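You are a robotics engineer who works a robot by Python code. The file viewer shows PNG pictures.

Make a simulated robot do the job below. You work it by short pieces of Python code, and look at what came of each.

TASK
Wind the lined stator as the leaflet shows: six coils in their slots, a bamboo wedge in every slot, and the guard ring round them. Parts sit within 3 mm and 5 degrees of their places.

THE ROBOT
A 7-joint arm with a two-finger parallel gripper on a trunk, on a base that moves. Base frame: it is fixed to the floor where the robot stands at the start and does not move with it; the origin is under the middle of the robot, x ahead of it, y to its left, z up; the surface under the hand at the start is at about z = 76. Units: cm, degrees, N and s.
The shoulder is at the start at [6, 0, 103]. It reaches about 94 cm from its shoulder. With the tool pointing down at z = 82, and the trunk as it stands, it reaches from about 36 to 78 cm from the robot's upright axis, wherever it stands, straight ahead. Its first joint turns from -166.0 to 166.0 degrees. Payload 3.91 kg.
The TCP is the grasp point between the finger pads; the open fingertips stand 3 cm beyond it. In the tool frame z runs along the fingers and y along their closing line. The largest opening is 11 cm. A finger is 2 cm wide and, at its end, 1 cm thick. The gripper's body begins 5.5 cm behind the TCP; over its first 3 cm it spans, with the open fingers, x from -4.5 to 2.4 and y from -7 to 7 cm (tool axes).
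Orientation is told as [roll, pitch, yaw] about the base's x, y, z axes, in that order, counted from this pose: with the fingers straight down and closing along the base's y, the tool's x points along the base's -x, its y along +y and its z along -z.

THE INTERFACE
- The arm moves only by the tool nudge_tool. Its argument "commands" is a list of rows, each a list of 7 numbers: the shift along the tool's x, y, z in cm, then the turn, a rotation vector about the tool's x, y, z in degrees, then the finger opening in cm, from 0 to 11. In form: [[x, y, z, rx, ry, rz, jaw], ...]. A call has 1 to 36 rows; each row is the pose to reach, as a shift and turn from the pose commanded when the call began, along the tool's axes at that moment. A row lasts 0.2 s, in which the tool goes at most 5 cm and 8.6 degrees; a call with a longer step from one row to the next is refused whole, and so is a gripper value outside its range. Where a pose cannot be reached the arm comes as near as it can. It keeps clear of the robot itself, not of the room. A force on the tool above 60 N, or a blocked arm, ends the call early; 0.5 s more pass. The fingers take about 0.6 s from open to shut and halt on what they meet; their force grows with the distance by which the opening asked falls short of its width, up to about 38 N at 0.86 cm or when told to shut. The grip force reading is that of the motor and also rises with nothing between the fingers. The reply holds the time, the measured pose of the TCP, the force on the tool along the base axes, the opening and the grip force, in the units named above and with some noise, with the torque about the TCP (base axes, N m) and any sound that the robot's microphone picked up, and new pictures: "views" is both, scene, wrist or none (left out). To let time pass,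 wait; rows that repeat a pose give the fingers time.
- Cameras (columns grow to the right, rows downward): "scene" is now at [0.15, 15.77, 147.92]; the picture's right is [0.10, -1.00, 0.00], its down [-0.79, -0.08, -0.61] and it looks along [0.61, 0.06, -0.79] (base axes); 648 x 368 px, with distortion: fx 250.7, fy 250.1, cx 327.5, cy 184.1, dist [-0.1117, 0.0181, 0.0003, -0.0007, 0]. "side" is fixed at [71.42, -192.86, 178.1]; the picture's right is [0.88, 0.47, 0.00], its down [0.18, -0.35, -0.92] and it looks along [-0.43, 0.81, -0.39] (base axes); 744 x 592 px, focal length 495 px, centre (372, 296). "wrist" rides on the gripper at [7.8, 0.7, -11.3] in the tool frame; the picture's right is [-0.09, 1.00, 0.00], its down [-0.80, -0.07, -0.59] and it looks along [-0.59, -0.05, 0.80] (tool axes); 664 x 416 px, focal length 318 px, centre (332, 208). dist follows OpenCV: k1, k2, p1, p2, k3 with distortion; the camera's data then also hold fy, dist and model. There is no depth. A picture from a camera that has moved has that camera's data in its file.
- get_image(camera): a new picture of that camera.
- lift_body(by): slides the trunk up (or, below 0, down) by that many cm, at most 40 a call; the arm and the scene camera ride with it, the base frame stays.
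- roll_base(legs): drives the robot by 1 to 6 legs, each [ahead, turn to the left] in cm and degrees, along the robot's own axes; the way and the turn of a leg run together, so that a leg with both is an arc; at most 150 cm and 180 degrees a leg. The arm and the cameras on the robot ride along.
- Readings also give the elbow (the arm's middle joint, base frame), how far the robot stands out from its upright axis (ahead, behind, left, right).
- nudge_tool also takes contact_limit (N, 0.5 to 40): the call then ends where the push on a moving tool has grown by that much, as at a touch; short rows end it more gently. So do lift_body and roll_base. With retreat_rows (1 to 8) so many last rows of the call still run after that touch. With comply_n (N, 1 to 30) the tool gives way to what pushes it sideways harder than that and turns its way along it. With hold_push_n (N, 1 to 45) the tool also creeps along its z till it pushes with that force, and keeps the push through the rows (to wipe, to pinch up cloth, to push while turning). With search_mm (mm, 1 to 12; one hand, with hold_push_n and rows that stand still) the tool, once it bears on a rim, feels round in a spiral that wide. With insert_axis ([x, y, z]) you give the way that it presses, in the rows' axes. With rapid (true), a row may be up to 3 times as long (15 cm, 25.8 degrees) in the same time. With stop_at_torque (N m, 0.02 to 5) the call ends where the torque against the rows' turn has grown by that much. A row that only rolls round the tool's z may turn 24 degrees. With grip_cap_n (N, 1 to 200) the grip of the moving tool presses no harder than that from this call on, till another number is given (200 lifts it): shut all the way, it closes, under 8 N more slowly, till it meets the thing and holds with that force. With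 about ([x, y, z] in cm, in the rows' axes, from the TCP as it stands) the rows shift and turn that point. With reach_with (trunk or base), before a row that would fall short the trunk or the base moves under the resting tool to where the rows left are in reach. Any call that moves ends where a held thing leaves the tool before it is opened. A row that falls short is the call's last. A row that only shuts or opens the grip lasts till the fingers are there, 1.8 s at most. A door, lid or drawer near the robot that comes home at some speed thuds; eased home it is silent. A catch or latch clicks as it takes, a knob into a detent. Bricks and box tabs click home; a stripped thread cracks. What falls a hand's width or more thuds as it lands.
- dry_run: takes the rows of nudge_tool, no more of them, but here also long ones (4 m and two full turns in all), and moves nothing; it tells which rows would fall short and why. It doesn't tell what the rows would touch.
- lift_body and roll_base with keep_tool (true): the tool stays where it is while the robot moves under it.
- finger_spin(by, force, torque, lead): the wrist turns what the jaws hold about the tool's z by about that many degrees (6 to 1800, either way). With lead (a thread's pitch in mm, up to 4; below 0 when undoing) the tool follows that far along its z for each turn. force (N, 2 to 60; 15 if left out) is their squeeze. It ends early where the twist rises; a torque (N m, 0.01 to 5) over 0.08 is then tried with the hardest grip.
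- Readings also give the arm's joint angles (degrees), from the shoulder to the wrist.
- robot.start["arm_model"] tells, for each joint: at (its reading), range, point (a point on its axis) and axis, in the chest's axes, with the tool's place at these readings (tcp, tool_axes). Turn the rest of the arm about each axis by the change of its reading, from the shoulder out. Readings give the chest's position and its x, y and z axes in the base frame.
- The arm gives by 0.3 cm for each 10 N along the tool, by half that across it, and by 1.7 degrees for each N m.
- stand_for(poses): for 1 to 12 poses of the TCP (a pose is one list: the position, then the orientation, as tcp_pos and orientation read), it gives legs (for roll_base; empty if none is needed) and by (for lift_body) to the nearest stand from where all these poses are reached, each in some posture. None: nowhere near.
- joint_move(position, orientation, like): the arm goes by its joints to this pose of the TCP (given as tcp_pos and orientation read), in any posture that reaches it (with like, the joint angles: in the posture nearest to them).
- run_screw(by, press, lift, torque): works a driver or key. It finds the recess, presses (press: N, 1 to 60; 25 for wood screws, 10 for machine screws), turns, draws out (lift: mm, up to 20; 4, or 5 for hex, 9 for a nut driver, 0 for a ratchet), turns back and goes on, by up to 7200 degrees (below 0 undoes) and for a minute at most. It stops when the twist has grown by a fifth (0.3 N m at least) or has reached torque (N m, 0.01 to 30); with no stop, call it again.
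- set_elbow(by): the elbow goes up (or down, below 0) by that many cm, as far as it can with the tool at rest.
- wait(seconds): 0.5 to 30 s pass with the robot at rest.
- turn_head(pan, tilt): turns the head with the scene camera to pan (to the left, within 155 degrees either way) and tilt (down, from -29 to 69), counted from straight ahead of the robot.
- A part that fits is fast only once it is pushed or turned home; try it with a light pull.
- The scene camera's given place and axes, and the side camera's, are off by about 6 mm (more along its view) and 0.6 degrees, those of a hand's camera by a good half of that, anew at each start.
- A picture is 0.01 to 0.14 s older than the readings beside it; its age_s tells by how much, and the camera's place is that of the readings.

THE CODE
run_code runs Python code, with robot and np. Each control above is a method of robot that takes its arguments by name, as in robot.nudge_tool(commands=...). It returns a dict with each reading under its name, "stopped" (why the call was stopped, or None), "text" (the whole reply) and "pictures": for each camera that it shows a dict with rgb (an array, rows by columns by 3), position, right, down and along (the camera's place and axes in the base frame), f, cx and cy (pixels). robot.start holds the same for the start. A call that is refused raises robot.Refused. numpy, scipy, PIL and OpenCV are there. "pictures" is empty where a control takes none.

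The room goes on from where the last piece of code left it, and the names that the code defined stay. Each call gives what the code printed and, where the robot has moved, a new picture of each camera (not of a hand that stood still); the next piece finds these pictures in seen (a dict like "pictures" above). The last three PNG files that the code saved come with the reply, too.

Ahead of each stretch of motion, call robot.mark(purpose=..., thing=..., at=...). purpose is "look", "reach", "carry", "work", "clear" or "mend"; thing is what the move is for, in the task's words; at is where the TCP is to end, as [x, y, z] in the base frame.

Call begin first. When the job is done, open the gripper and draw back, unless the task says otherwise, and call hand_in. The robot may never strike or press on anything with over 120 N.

Request:
begin()

```text
The code runs in /workdir/runs/start0.
time: 0.0
tcp_pos: [45.85, 11.38, 112.18]
orientation: [0.0, 0.0, -0.1]
force: [-0.7, 0.0, 0.4]
ft_torque: [-0.02, 0.0, 0.0]
width: 10.99
finger_force: 0.0
joint angles: [-24.9, 5.2, -9.6, 104.0, 0.9, 70.9, 15.0]
elbow: [12.62, 2.37, 140.36]
trunk travel left (down, up): [-47.5, 13.5]
robot x, y, heading: [0.3, -0.42, -0.3]
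stands out: [50.6, 25.0, 25.8, 25.8]
chest position: [0.03, 0.03, 102.99]
chest axes: [[1.0, 0.0, 0.0], [0.0, 1.0, -0.0001], [0.0, 0.0001, 1.0]]
head pan, tilt: [5.5, 52.4]
at 0 s; pictures: scene, wrist, side
```

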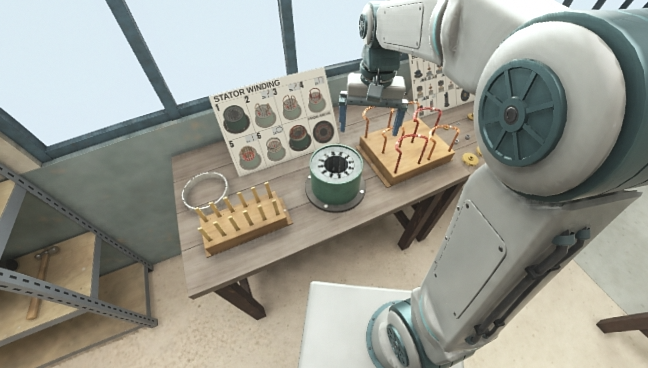

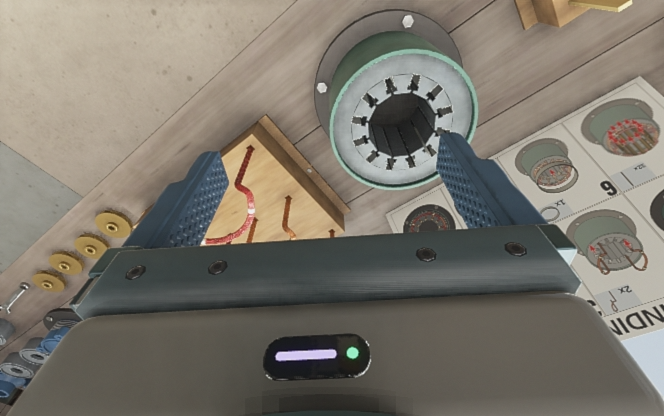

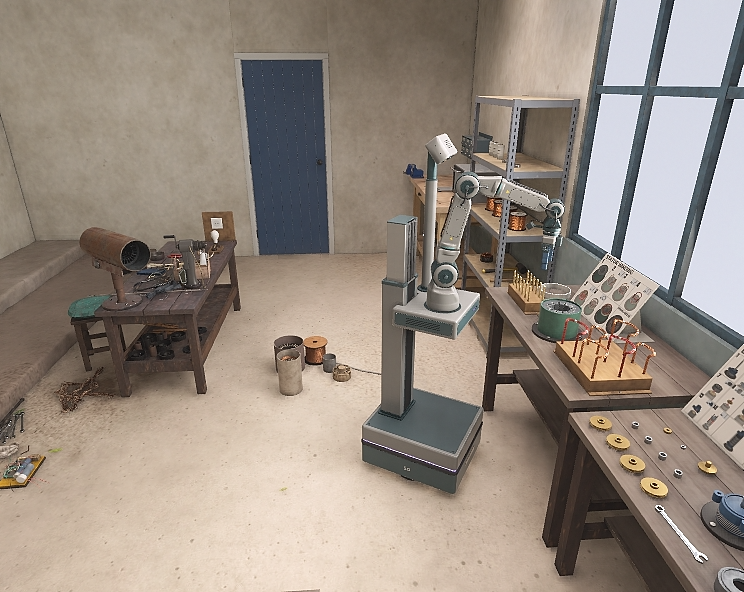

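```python
from PIL import Image
import cv2, os
print(robot.start.keys())
P=robot.start['pictures']
for k,v in P.items():
    print(k,{a:(b if a!='rgb' else b.shape) for a,b in v.items()})
print(robot.start['arm_model'])
def crop(p,box,s,name):
    im=Image.fromarray(p['rgb']).crop(box)
    im=im.resize((int(im.width*s),int(im.height*s)),Image.LANCZOS); im.save(name)
crop(P['scene'],(200,60,350,185),8,'a.png')
crop(P['scene'],(160,80,500,280),4,'b.png')
crop(P['wrist'],(300,0,664,350),3.5,'c.png')
```

```text
dict_keys(['stopped', 'text', 'time', 'tcp_pos', 'orientation', 'force', 'ft_torque', 'width', 'finger_force', 'joint angles', 'elbow', 'trunk travel left (down, up)', 'robot x, y, heading', 'stands out', 'chest position', 'chest axes', 'head pan, tilt', 'pictures', 'arm_model'])
scene {'position': array([  0.15,  15.77, 147.92]), 'right': array([ 9.590e-02, -9.954e-01,  1.000e-04]), 'down': array([-0.7889, -0.0761, -0.6098]), 'along': array([ 0.607 ,  0.0584, -0.7926]), 'f': 250.7, 'cx': 327.5, 'cy': 184.1, 'fy': 250.1, 'dist': array([-0.1117,  0.0181,  0.0003, -0.0007,  0.    ]), 'model': 'radial', 'age_s': 0.044, 'rgb': (368, 648, 3)}
wrist {'position': array([ 37.93,  11.92, 123.41]), 'right': array([ 8.820e-02,  9.961e-01, -3.000e-04]), 'down': array([ 0.8009, -0.0707,  0.5946]), 'along': array([ 0.5923, -0.0526, -0.804 ]), 'f': 318.1, 'cx': 332.0, 'cy': 208.0, 'age_s': 0.024, 'rgb': (416, 664, 3)}
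side {'position': array([  71.42, -192.86,  178.1 ]), 'right': array([0.8847, 0.4661, 0.    ]), 'down': array([ 0.1833, -0.3479, -0.9194]), 'along': array([-0.4285,  0.8134, -0.3933]), 'f': 495.4, 'cx': 372.0, 'cy': 296.0, 'age_s': 0.047, 'rgb': (592, 744, 3)}
{'at': [-24.89, 5.16, -9.63, 103.97, 0.92, 70.95, 14.99], 'range': [[-164.0, 164.0], [-84.0, 118.0], [-147.0, 147.0], [2.0, 147.0], [-164.0, 164.0], [-115.0, 115.0], [-172.0, 172.0]], 'point': [[6.0, -0.01, -15.99], [6.0, -0.01, 0.01], [6.93, 0.42, 11.36], [12.73, 2.41, 37.52], [24.13, 5.53, 37.43], [45.86, 11.35, 29.66], [45.86, 11.35, 22.66]], 'axis': [[0.0, 0.0001, -1.0], [-0.4208, 0.9071, 0.0001], [0.0816, 0.0378, 0.9959], [-0.2637, 0.9645, -0.015], [0.913, 0.2445, -0.3265], [-0.2586, 0.966, 0.0002], [-0.0001, 0.0002, -1.0]], 'slides': [False, False, False, False, False, False, False], 'tcp': [45.86, 11.35, 9.16], 'tool_axes': [[-1.0, 0.0001, 0.0001], [0.0001, 1.0, 0.0002], [-0.0001, 0.0002, -1.0]]}
at 0 s; pictures: a.png, b.png, c.png
```

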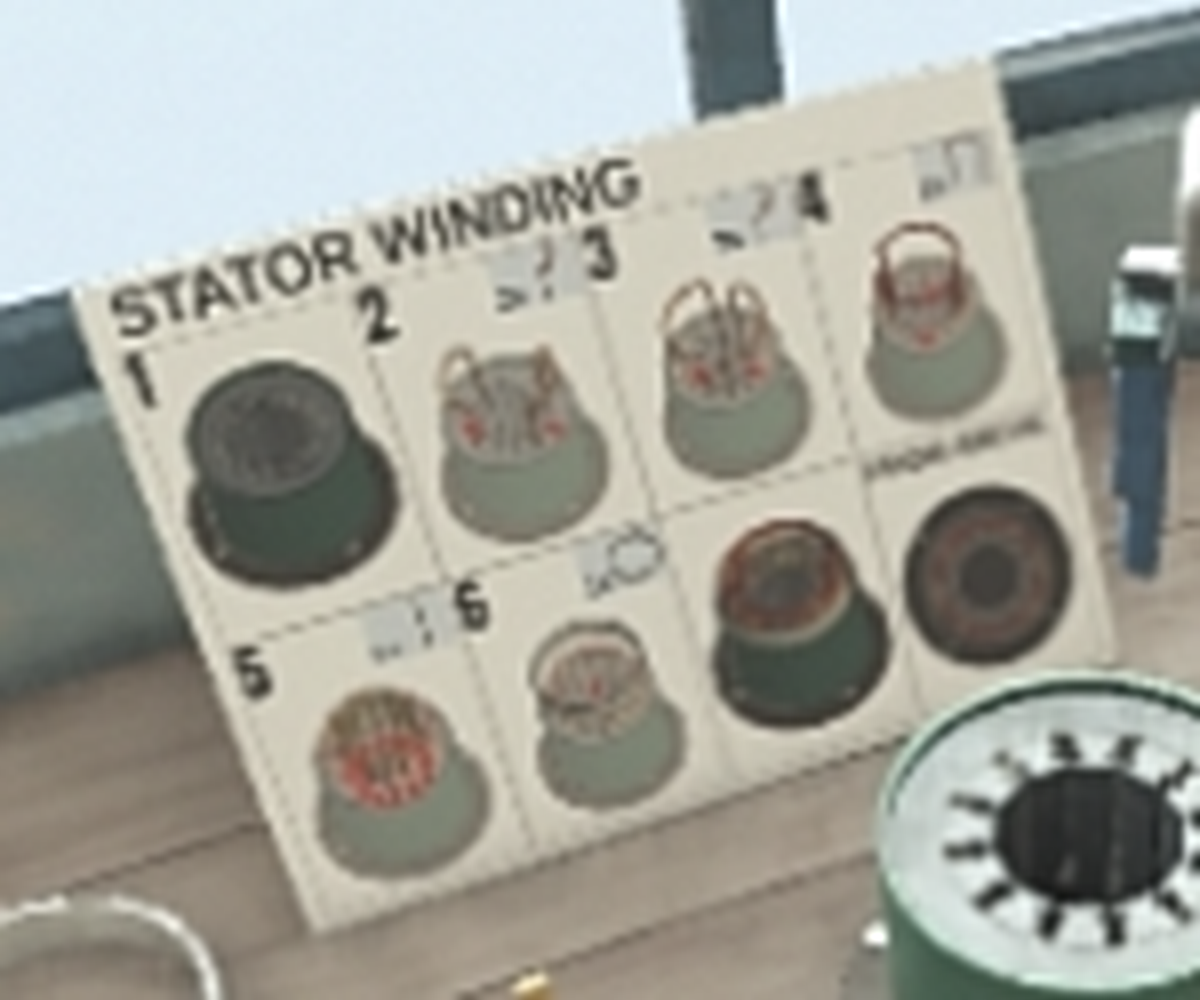

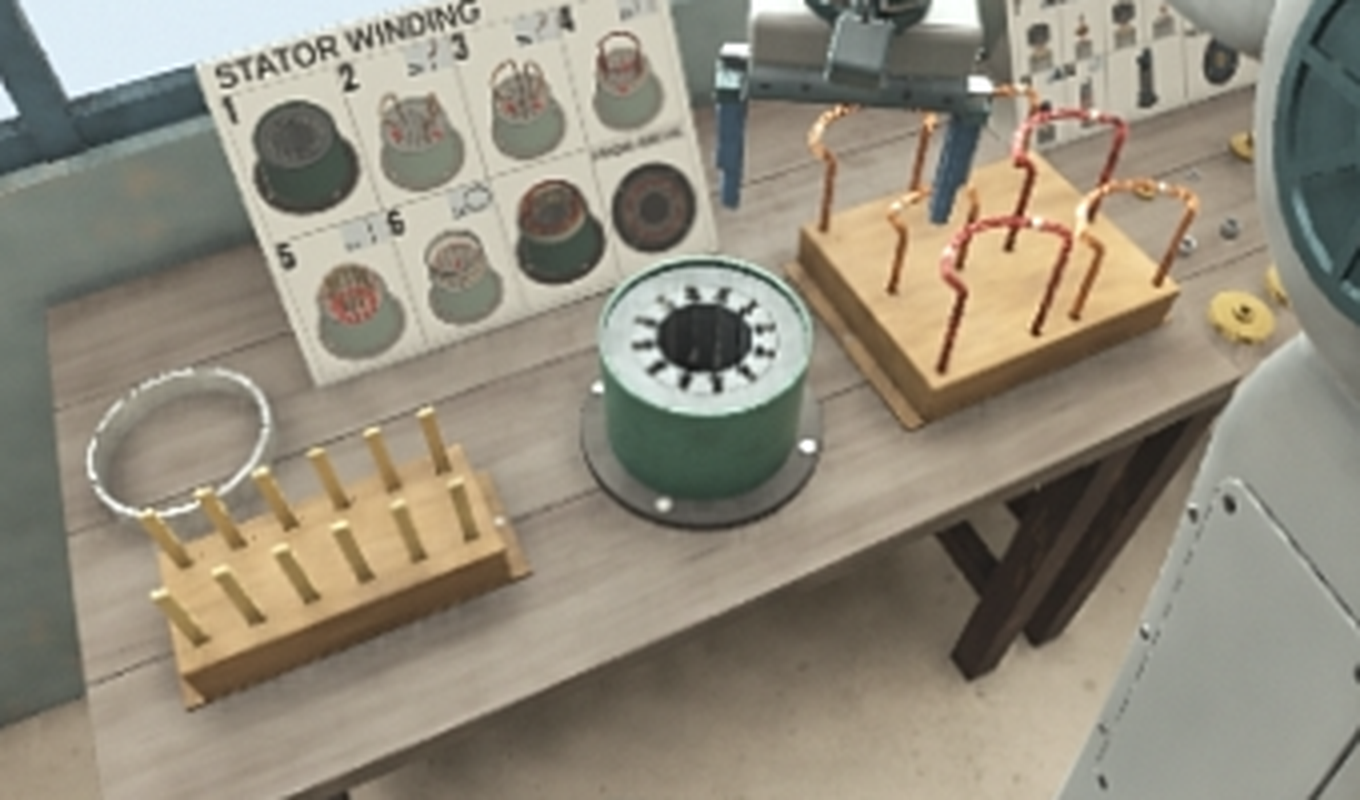

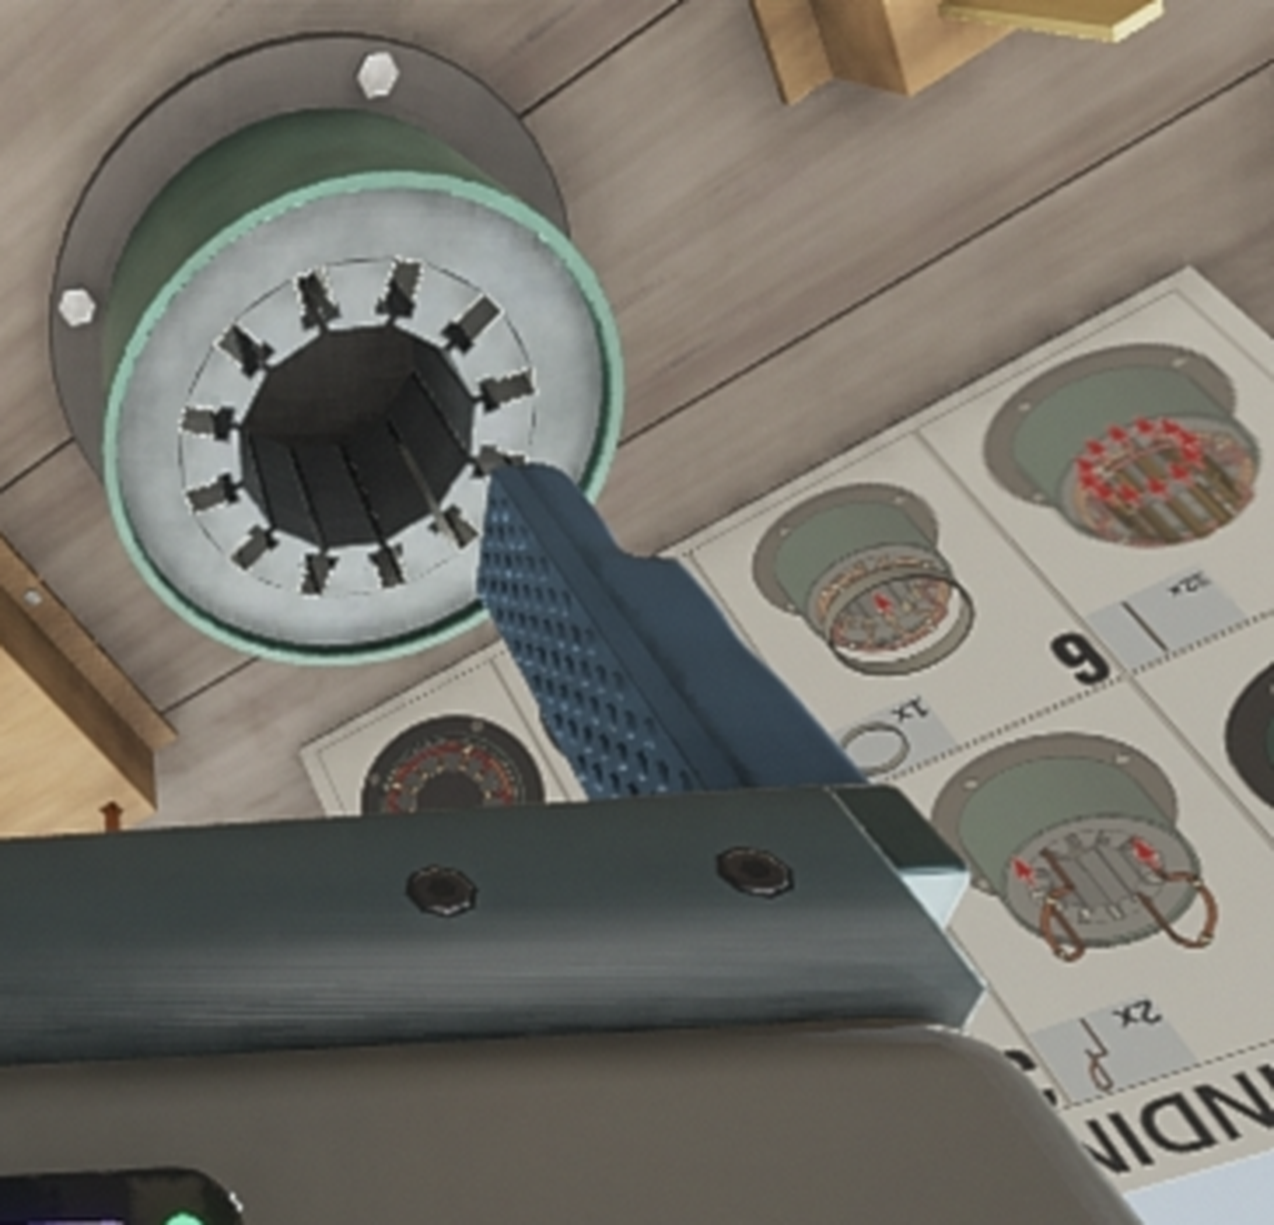

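```python
from scipy.spatial.transform import Rotation as Rot
from scipy.optimize import least_squares
def ray(p,u,v):
    f=p['f']; fy=p.get('fy',f)
    if 'dist' in p and p['dist'] is not None:
        K=np.array([[f,0,p['cx']],[0,fy,p['cy']],[0,0,1.]])
        x,y=cv2.undistortPointsIter(np.array([[[u,v]]],float),K,np.array(p['dist'],float),None,None,(3,50,1e-9))[0,0] if hasattr(cv2,'undistortPointsIter') else cv2.undistortPoints(np.array([[[u,v]]],float),K,np.array(p['dist'],float))[0,0]
    else: x,y=(u-p['cx'])/f,(v-p['cy'])/fy
    d=np.array(p['along'])+x*np.array(p['right'])+y*np.array(p['down'])
    return np.array(p['position'],float),d/np.linalg.norm(d)
def onz(p,u,v,z):
    o,d=ray(p,u,v); return o+d*(z-o[2])/d[2]
def proj(p,X):
    X=np.atleast_2d(np.array(X,float))-np.array(p['position'])
    z=X@np.array(p['along']); x=X@np.array(p['right'])/z; y=X@np.array(p['down'])/z
    if 'dist' in p and p['dist'] is not None:
        k1,k2,p1,p2,k3=p['dist']; r2=x*x+y*y; c=1+k1*r2+k2*r2**2+k3*r2**3
        x,y=x*c+2*p1*x*y+p2*(r2+2*x*x), y*c+p1*(r2+2*y*y)+2*p2*x*y
    return np.stack([p['cx']+p['f']*x,p['cy']+p.get('fy',p['f'])*y],-1)
def tri(obs):
    A=np.zeros((3,3));b=np.zeros(3)
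    for p,u,v in obs:
        o,d=ray(p,u,v);M=np.eye(3)-np.outer(d,d);A+=M;b+=M@o
    X=np.linalg.solve(A,b)
    return X,[np.round(proj(p,X)[0]-[u,v],1) for p,u,v in obs]
def avg(cam,n=6):
    ims=[]
    for i in range(n):
        r=robot.get_image(camera=cam); p=r['pictures'][cam]; ims.append(p['rgb'].astype(float))
    p=dict(p); p['rgb']=np.clip(np.mean(ims,0)+.5,0,255).astype(np.uint8); return p
from PIL import ImageDraw
def zoom(p,box,s,name=None,grid=10,pts=None,rot=False):
    im=Image.fromarray(p['rgb']).crop(box)
    im=im.resize((int(im.width*s),int(im.height*s)),Image.BICUBIC)
    d=ImageDraw.Draw(im)
    if grid:
        for x in range((box[0]//grid+1)*grid,box[2],grid):
            X=(x-box[0]+.5)*s; d.line([X,0,X,8],fill=(255,255,0)); d.text((X-8,9),str(x),fill=(255,255,0))
        for y in range((box[1]//grid+1)*grid,box[3],grid):
            Y=(y-box[1]+.5)*s; d.line([0,Y,8,Y],fill=(255,255,0)); d.text((10,Y-5),str(y),fill=(255,255,0))
    if pts is not None:
        for u,v in np.atleast_2d(pts):
            X=(u-box[0]+.5)*s;Y=(v-box[1]+.5)*s; d.ellipse([X-2,Y-2,X+2,Y+2],outline=(0,255,255))
    if rot: im=im.rotate(180)
    if name: im.save(name)
    return im
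S0=avg('scene');W0=avg('wrist');D0=avg('side')
zoom(D0,(500,240,680,410),7,'a.png')
zoom(S0,(290,85,480,225),7,'b.png')
zoom(W0,(380,60,664,340),4.5,'c.png',rot=True,grid=0)
print(robot.get_image(camera='scene')['text'])
```

```text
taken
at 0 s; pictures: a.png, b.png, c.png
```

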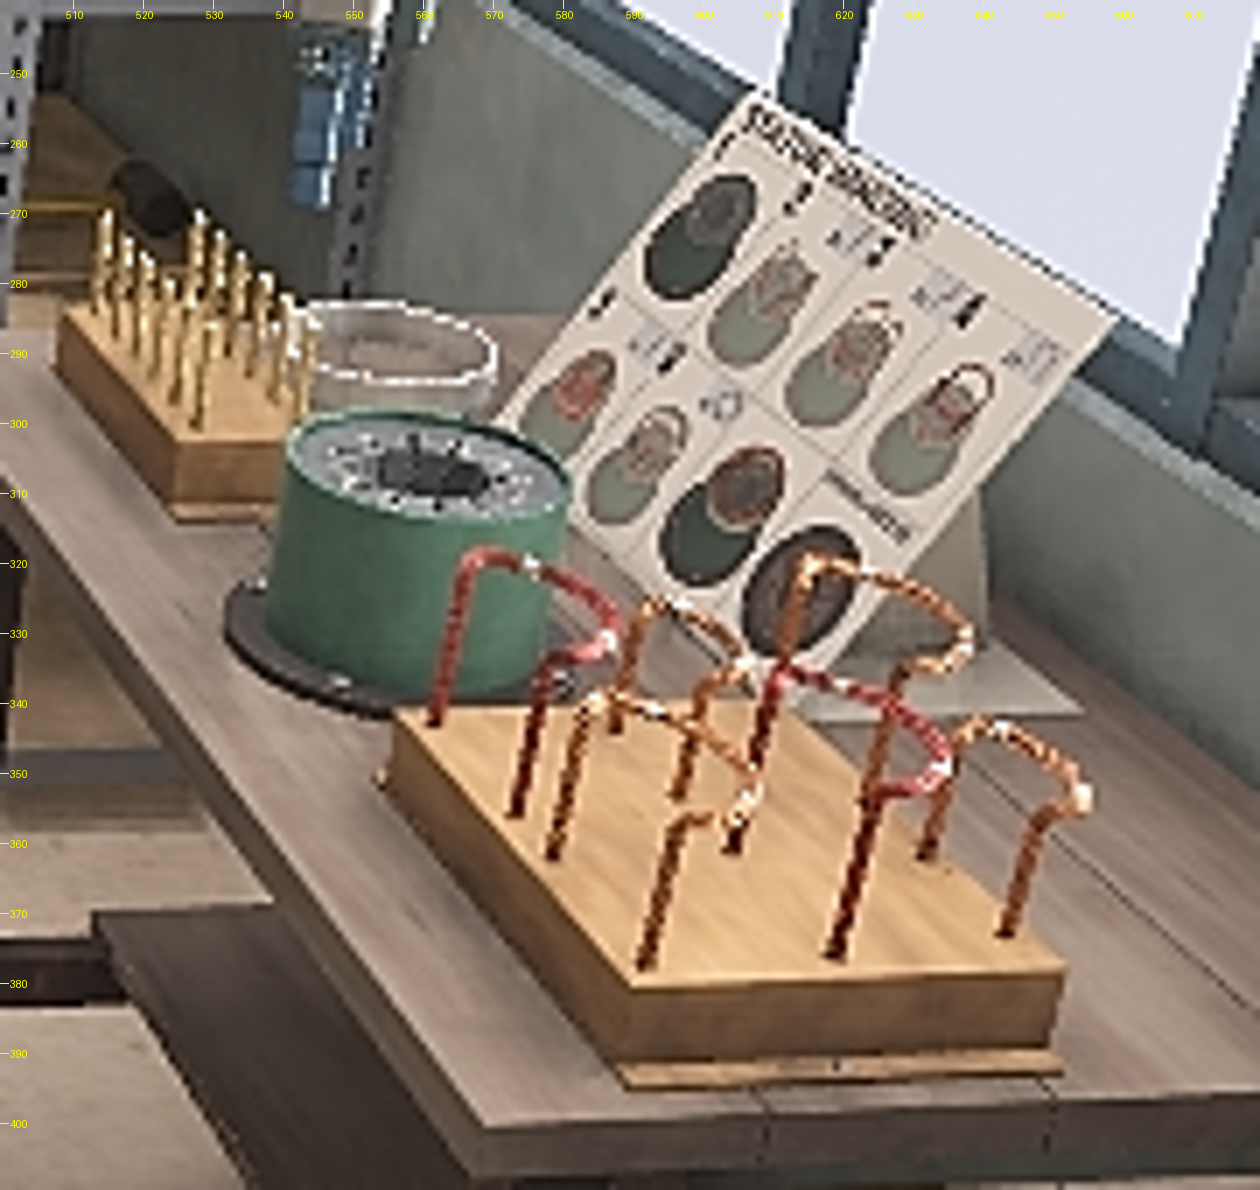

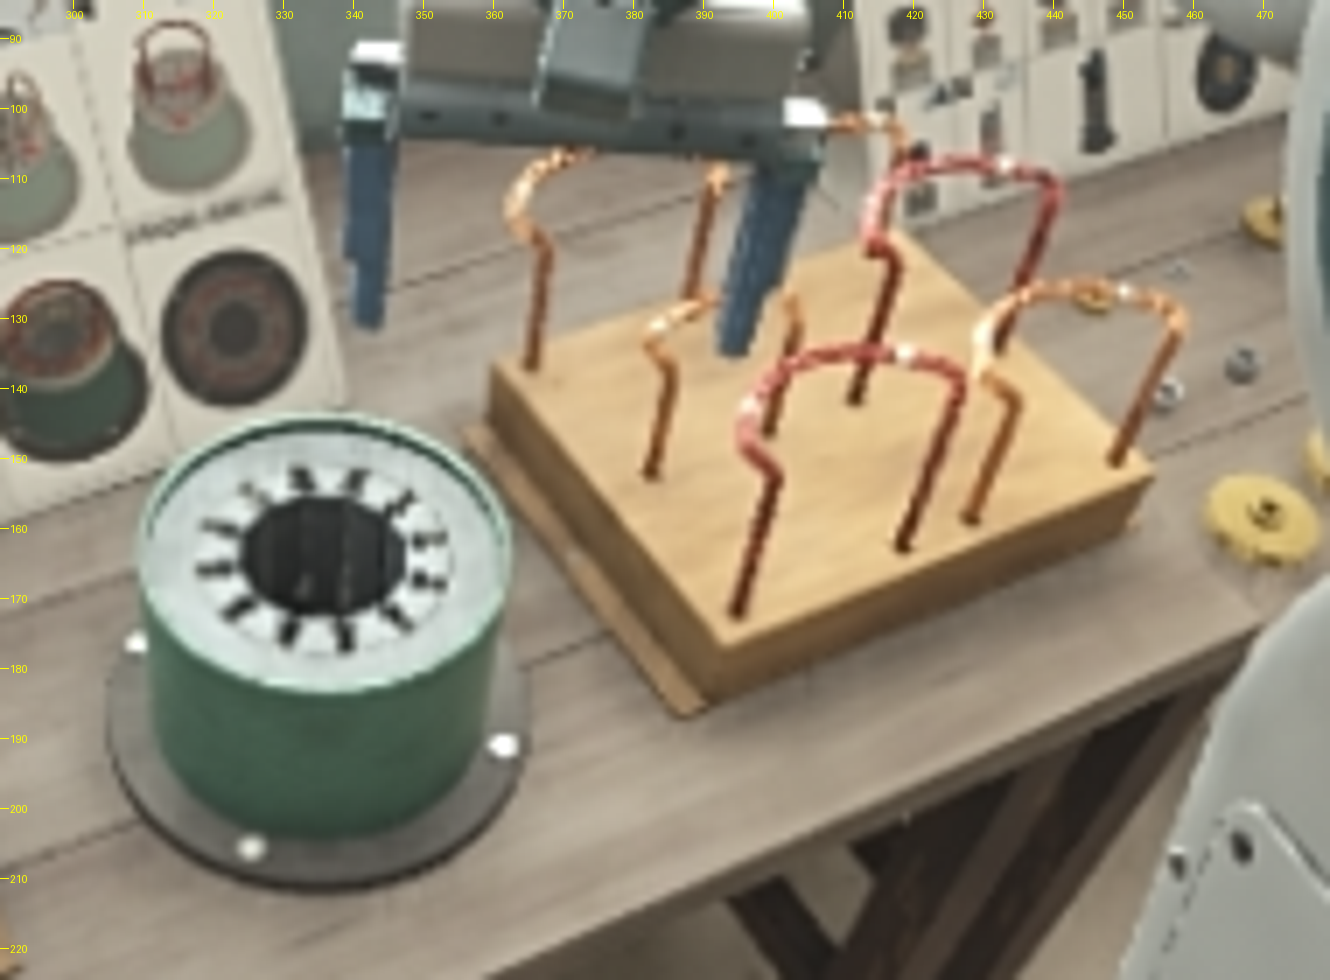

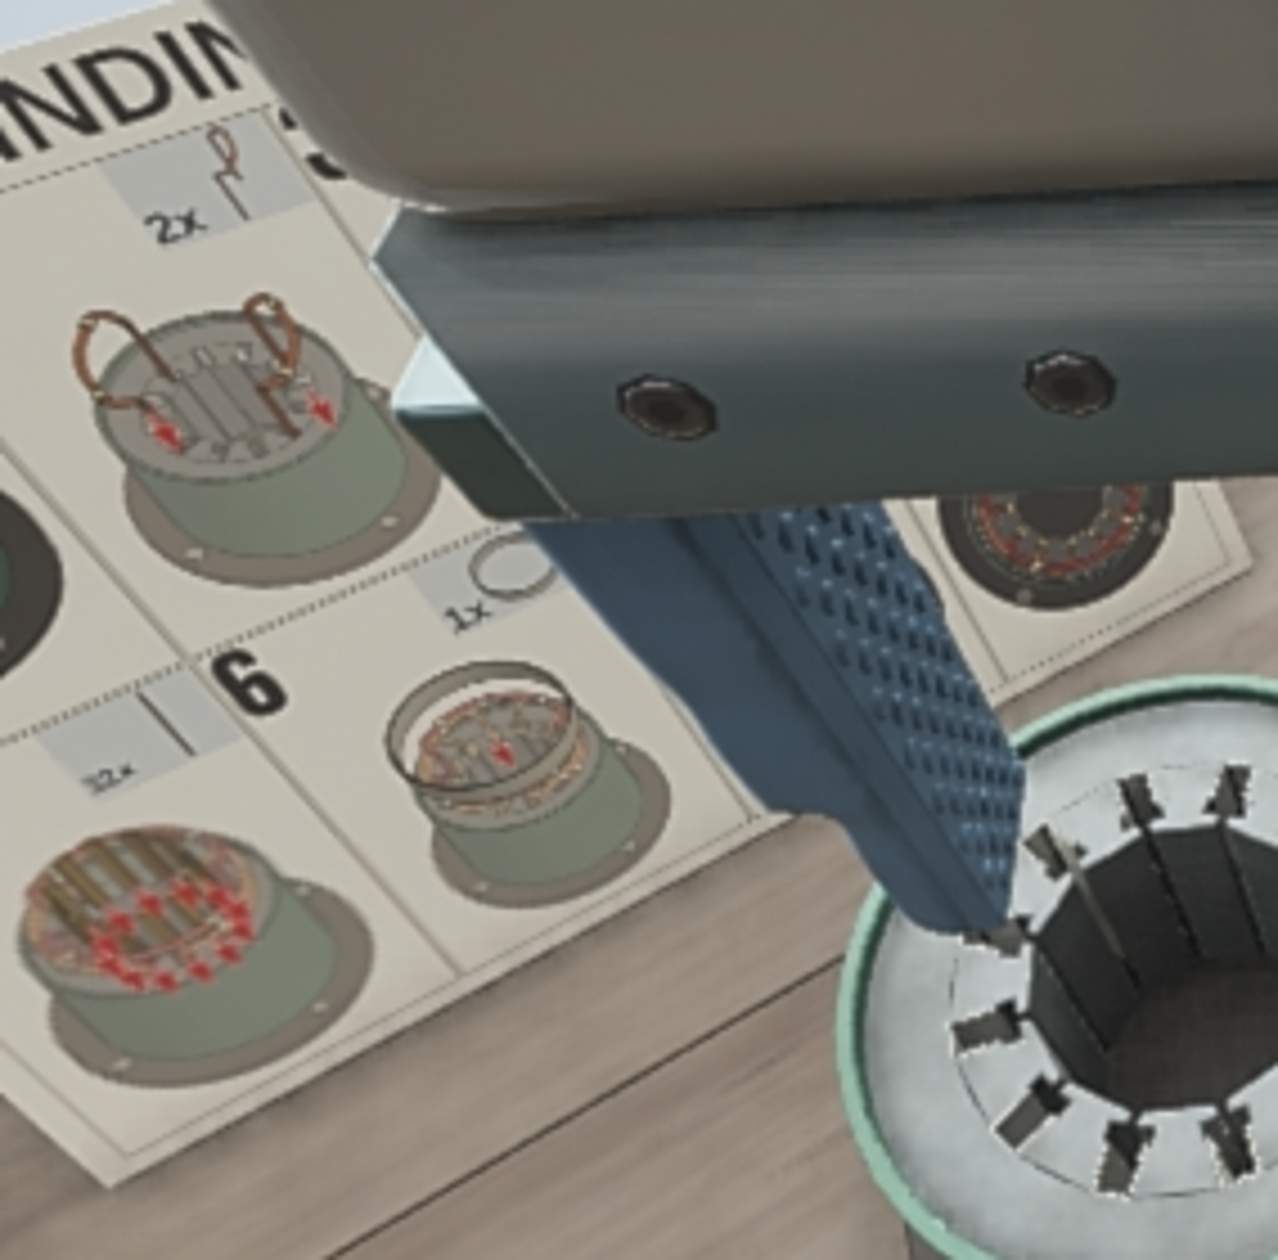

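```python
np.set_printoptions(precision=2,suppress=True,linewidth=160)
def zb(x,y): return (290+x/7-.5,85+y/7-.5)
def za(x,y): return (500+x/7-.5,240+y/7-.5)
def zc(x,y): return (300+x/3.5-.5,y/3.5-.5)
print('stator c',tri([(S0,*zb(323,556)),(D0,*za(430,471)),(W0,*zc(356,432))]))
print('bolt',tri([(S0,*zb(503,745)),(W0,*zc(76,307))]))
print('bolt',tri([(S0,*zb(251,848)),(W0,*zc(377,74))]))
print('stand corner near-left',tri([(S0,*zb(725,645)),(D0,*za(393,710))]))
print('stand corner near-right',tri([(S0,*zb(1155,470)),(D0,*za(632,985))]))
print('stand corner far-right',tri([(S0,*zb(895,225)),(D0,*za(1063,965))]))
for nm,a,b in [('red1 L',(738,612),(435,725)),('red1 R',(903,548),(515,817)),('or L',(970,522),(552,858)),('or R',(1116,463),(645,968)),('low L',(652,477),(615,732)),('low R',(768,433),(682,798)),('red2 L',(855,403),(732,852)),('red2 R',(1000,350),(835,960))]:
    print(nm,tri([(S0,*zb(*a)),(D0,*za(*b))]))
def zz(x,y): return (200+x/8-.5,60+y/8-.5)
print('leaf TL',tri([(S0,*zz(72,287)),(D0,*za(752,90))]))
print('leaf TR',tri([(S0,*zz(995,57)),(D0,*za(1118,318))]))
print('leaf BL',tri([(S0,*zz(312,933)),(W0,*zc(1190,266))]))
print('leaf BR',tri([(S0,*zb(348,405)),(W0,*zc(300,748))]))
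for uv in [(172,156),(188,297),(460,176)]: print(onz(S0,*uv,76))
zoom(S0,(170,160,305,270),9,'a.png')
```

```text
stator c (array([52.53, 18.34, 89.46]), [array([-0.3,  1.4]), array([-0.4, -0.3]), array([-0.5,  5.2])])
bolt (array([49.69,  9.37, 80.93]), [array([-0.3, -0. ]), array([-0.7,  0. ])])
bolt (array([43.27, 20.48, 80.13]), [array([0.4, 0.2]), array([1.2, 0.2])])
stand corner near-left (array([54.89, -1.3 , 82.74]), [array([0.3, 1.1]), array([ 0.9, -0.4])])
stand corner near-right (array([ 70.09, -25.84,  82.54]), [array([0.1, 0.5]), array([ 0.5, -0.2])])
stand corner far-right (array([ 89.25, -14.04,  82.89]), [array([0.2, 0.8]), array([ 0.8, -0.5])])
red1 L (array([57.24, -2.08, 82.68]), [array([0.2, 0.8]), array([ 0.7, -0.3])])
red1 R (array([ 62.65, -10.96,  82.59]), [array([0.2, 0.6]), array([ 0.5, -0.2])])
or L (array([ 64.95, -14.77,  82.62]), [array([0.1, 0.4]), array([ 0.4, -0.2])])
or R (array([ 70.48, -23.77,  82.47]), [array([0.1, 0.4]), array([ 0.4, -0.2])])
low L (array([66.38,  1.8 , 82.63]), [array([0.1, 0.5]), array([ 0.4, -0.2])])
low R (array([70.46, -4.63, 82.63]), [array([0.1, 0.4]), array([ 0.4, -0.2])])
red2 L (array([73.39, -9.69, 82.66]), [array([0.1, 0.4]), array([ 0.4, -0.2])])
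red2 R (array([ 78.92, -18.74,  82.62]), [array([0.1, 0.4]), array([ 0.4, -0.2])])
leaf TL (array([ 65.54,  60.19, 104.1 ]), [array([0.2, 0.6]), array([ 0.3, -0.3])])
leaf TR (array([ 87.52,  25.47, 103.62]), [array([0.1, 0.3]), array([ 0.2, -0.1])])
leaf BL (array([53.  , 52.62, 78.75]), [array([1.1, 1.6]), array([4.7, 3.1])])
leaf BR (array([69.03, 17.8 , 83.79]), [array([0.6, 0.4]), array([1.6, 0.7])])
[63.76 86.91 76.  ]
[11.61 56.16 76.  ]
[ 64.04 -29.23  76.  ]
at 0 s; pictures: a.png
```

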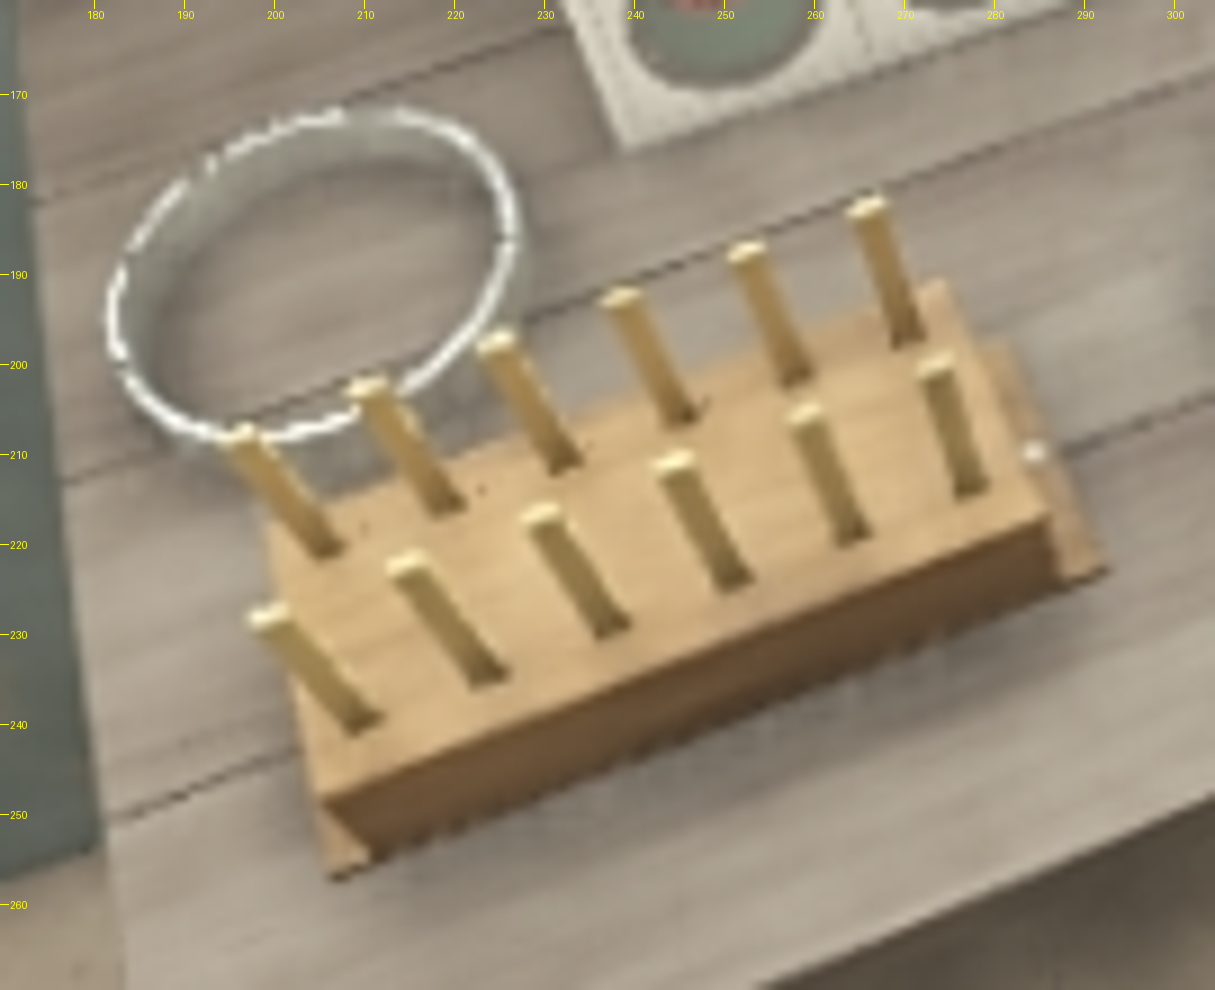

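```python
TH=31.4
def Rz(a): return Rot.from_euler('z',a,degrees=True).as_matrix()
def uv(X): return Rz(-TH)@np.array(X,float)
def xy(U): return Rz(TH)@np.array(U,float)
def zw(x,y): return (170+x/9-.5,160+y/9-.5)
for nm,a,b in [('w near right top',(938,364),(205,328)),('w near right bot',(970,492),(198,428)),('w near left top',(268,615),(107,215)),('w far left top',(243,435),(200,213)),('w far right top',(868,207),(314,332))]:
    X,e=tri([(S0,*zw(*a)),(D0,*za(*b))]); print(nm,X,uv(X),e)
X,e=tri([(S0,*zw(312,272)),(D0,*za(398,343))]); print('ring',X,uv(X),e)
for nm,a,b in [('red1 tieR',(905,353),(608,640)),('red1 tieL',(750,410),(532,567)),('or tieR',(1123,291),(745,803)),('red2 tieR',(1005,163),(940,765)),('far or L',(532,368),(775,690)),('stand bottom',(1145,520),(628,1070))]:
    X,e=tri([(S0,*zb(*a)),(D0,*za(*b))]); print(nm,X,uv(X),e)
for b in [(928,858),(1005,935)]: print('low2',uv(onz(D0,*za(*b),82.6)))
for a in [(532,368),(738,612),(903,548),(970,522),(1116,463),(652,477),(768,433),(855,403),(1000,350)]: print(uv(onz(S0,*zb(*a),82.6)))
print('platform',[ (onz(S0,312,282,z)) for z in (80,84,87)])
print(tri([(S0,312,282),(D0,480,294)]))
def pose(u,v,z,yaw): return list(xy([u,v,z]))+[0,0,yaw+TH]
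poses=[pose(72,-52,95,-90),pose(72,-52,103,-90),pose(72,-36,103,-90),pose(53,-37,95,-90),pose(54.4,-11.7,92,0),pose(48,-11.7,92,90),pose(45,33,90,90),pose(52,33,100,90),pose(63,24,82,0),pose(63,24,100,0)]
print(robot.stand_for(poses=poses)['text'])
zoom(D0,(350,130,744,592),3,'a.png',grid=50)
```

```text
w near right top [36.33 33.88 90.63] [48.66 10.   90.63] [array([0.7, 2.4]), array([ 1.3, -0.7])]
w near right bot [36.53 34.25 83.01] [49.03 10.2  83.01] [array([0.4, 1.5]), array([ 0.9, -0.4])]
w near left top [25.61 51.24 91.17] [48.56 30.4  91.17] [array([0.6, 2.1]), array([ 1. , -0.5])]
w far left top [31.46 54.49 91.25] [55.24 30.12 91.25] [array([0.5, 1.6]), array([ 0.8, -0.5])]
w far right top [42.67 37.81 90.08] [56.12 10.04 90.08] [array([0.5, 1.8]), array([ 1. , -0.6])]
ring [45.21 62.46 80.53] [71.13 29.76 80.53] [array([0.1, 0.2]), array([ 0.1, -0.1])]
red1 tieR [65.46 -8.51 93.01] [ 51.44 -41.37  93.01] [array([0.1, 0.6]), array([ 0.5, -0.3])]
red1 tieL [60.68 -0.72 92.92] [ 51.42 -32.23  92.92] [array([0.2, 0.7]), array([ 0.5, -0.3])]
or tieR [ 73.42 -21.38  91.66] [ 51.53 -56.5   91.66] [array([0.1, 0.6]), array([ 0.5, -0.3])]
red2 tieR [ 81.6  -16.12  93.3 ] [ 61.25 -56.28  93.3 ] [array([0.1, 0.3]), array([ 0.3, -0.2])]
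far or L [73.7   8.34 83.73] [ 67.26 -31.28  83.73] [array([-0.2, -0.8]), array([-0.7,  0.5])]
stand bottom [ 70.62 -27.03  78.31] [ 46.2  -59.86  78.31] [array([0.1, 0.2]), array([ 0.2, -0.1])]
low2 [ 67.59 -47.81  82.6 ]
low2 [ 67.36 -55.47  82.6 ]
[ 67.85 -31.89  82.6 ]
[ 48.17 -31.8   82.6 ]
[ 48.01 -42.11  82.6 ]
[ 47.93 -46.56  82.6 ]
[ 47.88 -56.99  82.6 ]
[ 57.85 -33.16  82.6 ]
[ 57.94 -40.78  82.6 ]
[ 57.81 -46.65  82.6 ]
[ 57.81 -57.25  82.6 ]
platform [array([18.96, 21.71, 80.  ]), array([17.85, 21.36, 84.  ]), array([17.02, 21.1 , 87.  ])]
(array([16.6 , 20.95, 87.35]), [array([0.3, 1.4]), array([ 0.7, -0.1])])
legs: [[0.0, -18.4], [23.72, 0.0], [0.0, 33.4]]
by: 10.0
at 0 s; pictures: scene, wrist, side, a.png
```

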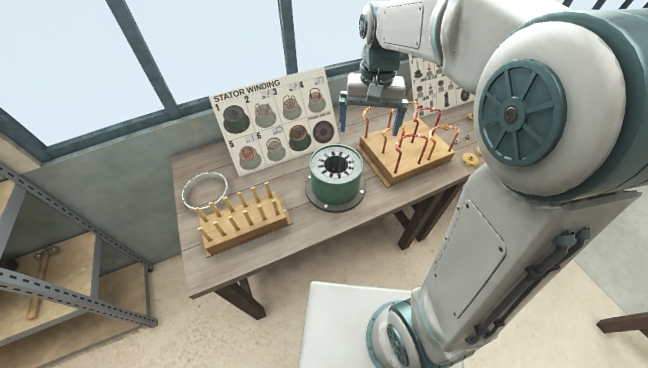

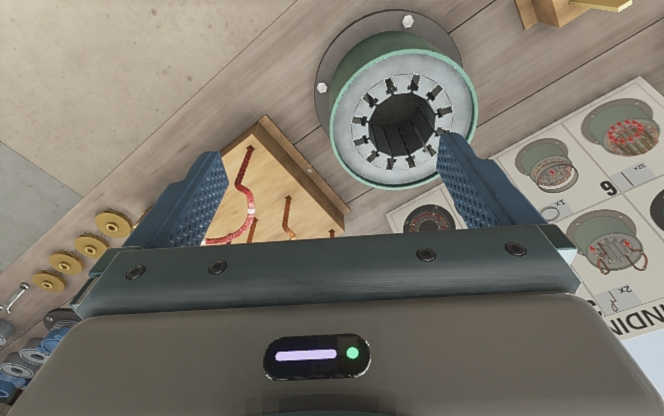

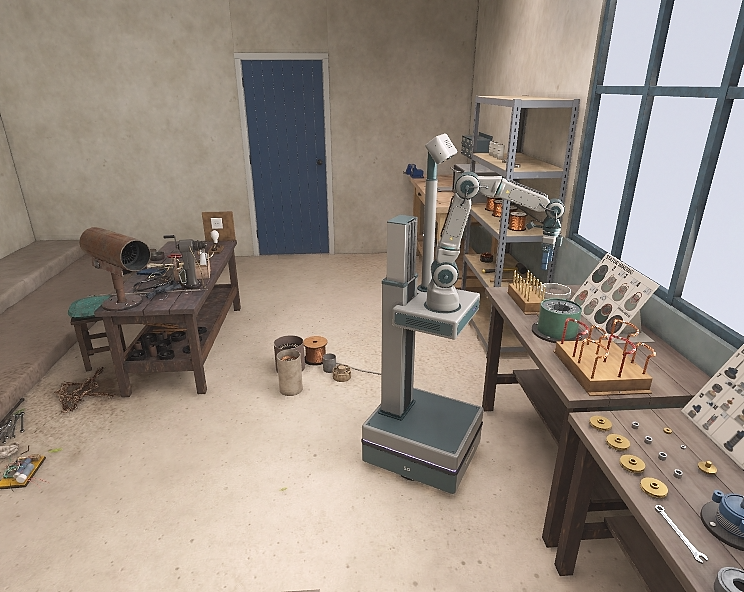

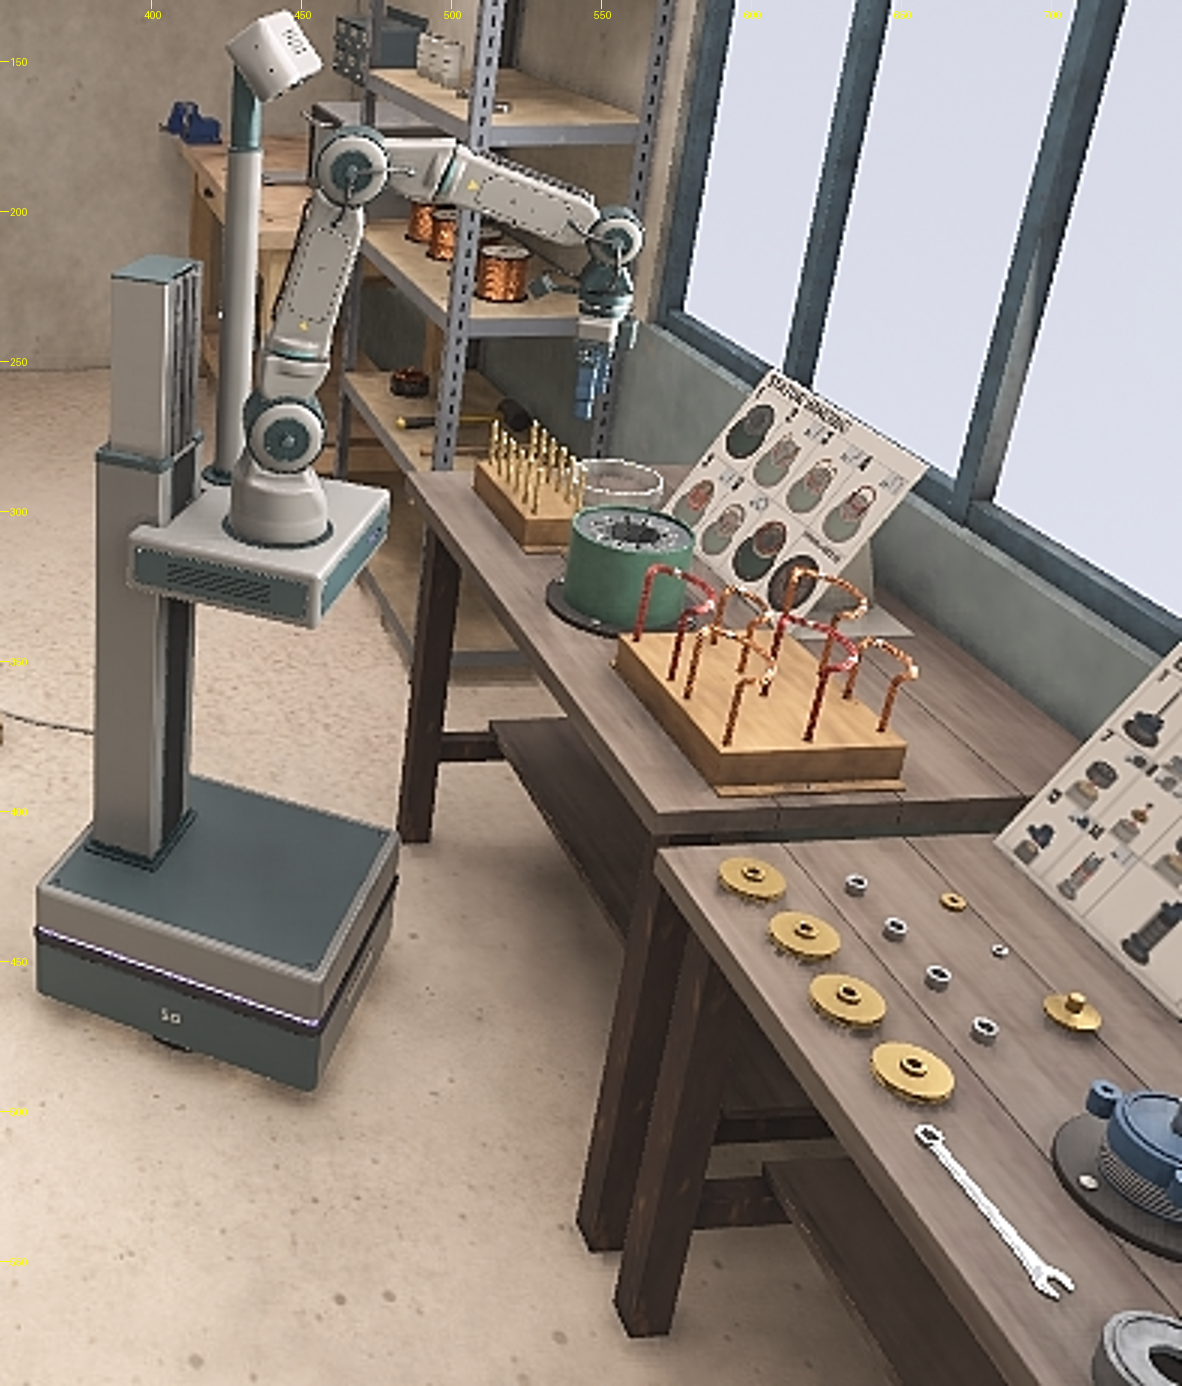

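```python
R0=np.diag([-1.,1,-1])
def Rori(o): return Rot.from_euler('xyz',o,degrees=True).as_matrix()@R0
def ori(R): return Rot.from_matrix(R@R0).as_euler('xyz',degrees=True)
robot.mark(purpose='reach',thing='coils and stator',at=[49.2,23.3,112.2])
r=robot.roll_base(legs=[[0,-32],[18,0],[0,62]])
print(r['text'])
last=r
```

```text
time: 6.0
tcp_pos: [48.62, 24.04, 112.14]
orientation: [0.0, 0.1, 30.9]
force: [0.4, 0.3, -1.1]
ft_torque: [0.03, 0.02, -0.01]
width: 10.99
finger_force: 0.0
joint angles: [-24.8, 5.1, -9.6, 104.0, 0.9, 71.0, 15.0]
elbow: [24.44, -0.64, 140.64]
trunk travel left (down, up): [-47.5, 13.5]
robot x, y, heading: [14.91, -9.28, 30.7]
stands out: [50.6, 25.0, 25.8, 25.8]
chest position: [15.1, -9.34, 103.02]
chest axes: [[0.8581, 0.5135, 0.0001], [-0.5135, 0.8581, -0.0001], [-0.0001, 0.0, 1.0]]
head pan, tilt: [5.5, 52.4]
at 6 s; pictures: scene, wrist, side
```

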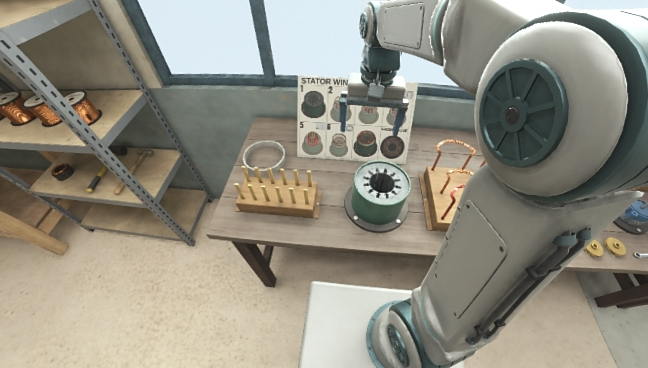

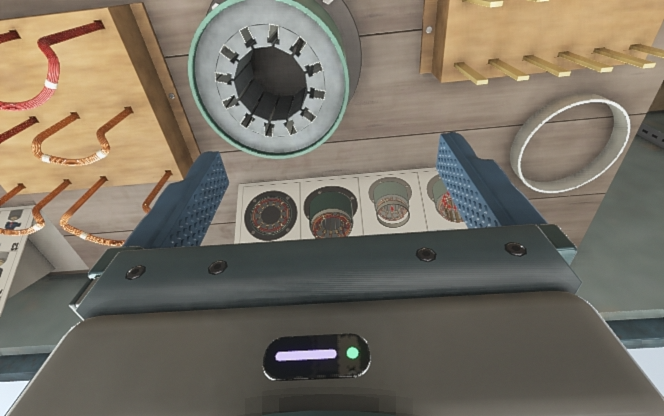

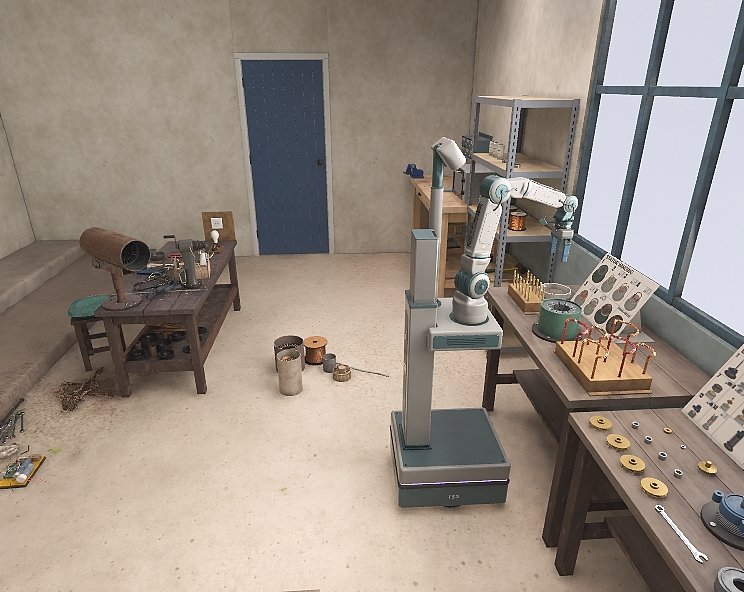

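```python
def snap(cam='wrist',n=6):
    ps=[robot.get_image(camera=cam)['pictures'][cam] for i in range(n)]
    p=dict(ps[-1]); p['rgb']=np.clip(np.mean([q['rgb'].astype(float) for q in ps],0)+.5,0,255).astype(np.uint8)
    p['position']=np.mean([q['position'] for q in ps],0)
    M=np.mean([np.stack([q['right'],q['down'],q['along']],1) for q in ps],0)
    U,_,Vt=np.linalg.svd(M); M=U@Vt
    p['right'],p['down'],p['along']=M[:,0],M[:,1],M[:,2]
    p['_sd']=(np.std([q['position'] for q in ps],0),np.std([q['along'] for q in ps],0)*57.3)
    return p
W1=snap('wrist',8);S1=snap('scene')
print(W1['position'],W1['_sd'],seen['wrist']['position'],S1['position'],S1['_sd'])
print(robot.get_image(camera='wrist').keys())
for p,r_ in [(W0,robot.start),(W1,last)]:
    Rt=Rori(r_['orientation']); print(Rt.T@(p['position']-np.array(r_['tcp_pos']))); print(np.array2string(Rt.T@np.stack([p['right'],p['down'],p['along']],1),precision=4))
zoom(W1,(180,0,370,170),7,'a.png')
zoom(W1,(0,0,230,260),5,'b.png',grid=20)
zoom(W1,(410,0,664,210),5,'c.png',grid=20)
```

```text
[ 41.41  20.47 123.46] (array([0., 0., 0.]), array([0., 0., 0.])) [ 41.41  20.47 123.46] [  7.09   4.29 147.92] (array([0., 0., 0.]), array([0., 0., 0.]))
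dict_keys(['stopped', 'text', 'taken', 'pictures'])
[  7.92   0.53 -11.23]
[[-0.0865 -0.801  -0.5924]
 [ 0.9963 -0.0693 -0.0516]
 [ 0.0003 -0.5946  0.804 ]]
[  8.04   0.64 -11.31]
[[-0.0899 -0.7994 -0.594 ]
 [ 0.996  -0.0732 -0.0522]
 [-0.0017 -0.5963  0.8028]]
at 6 s; pictures: a.png, b.png, c.png
```

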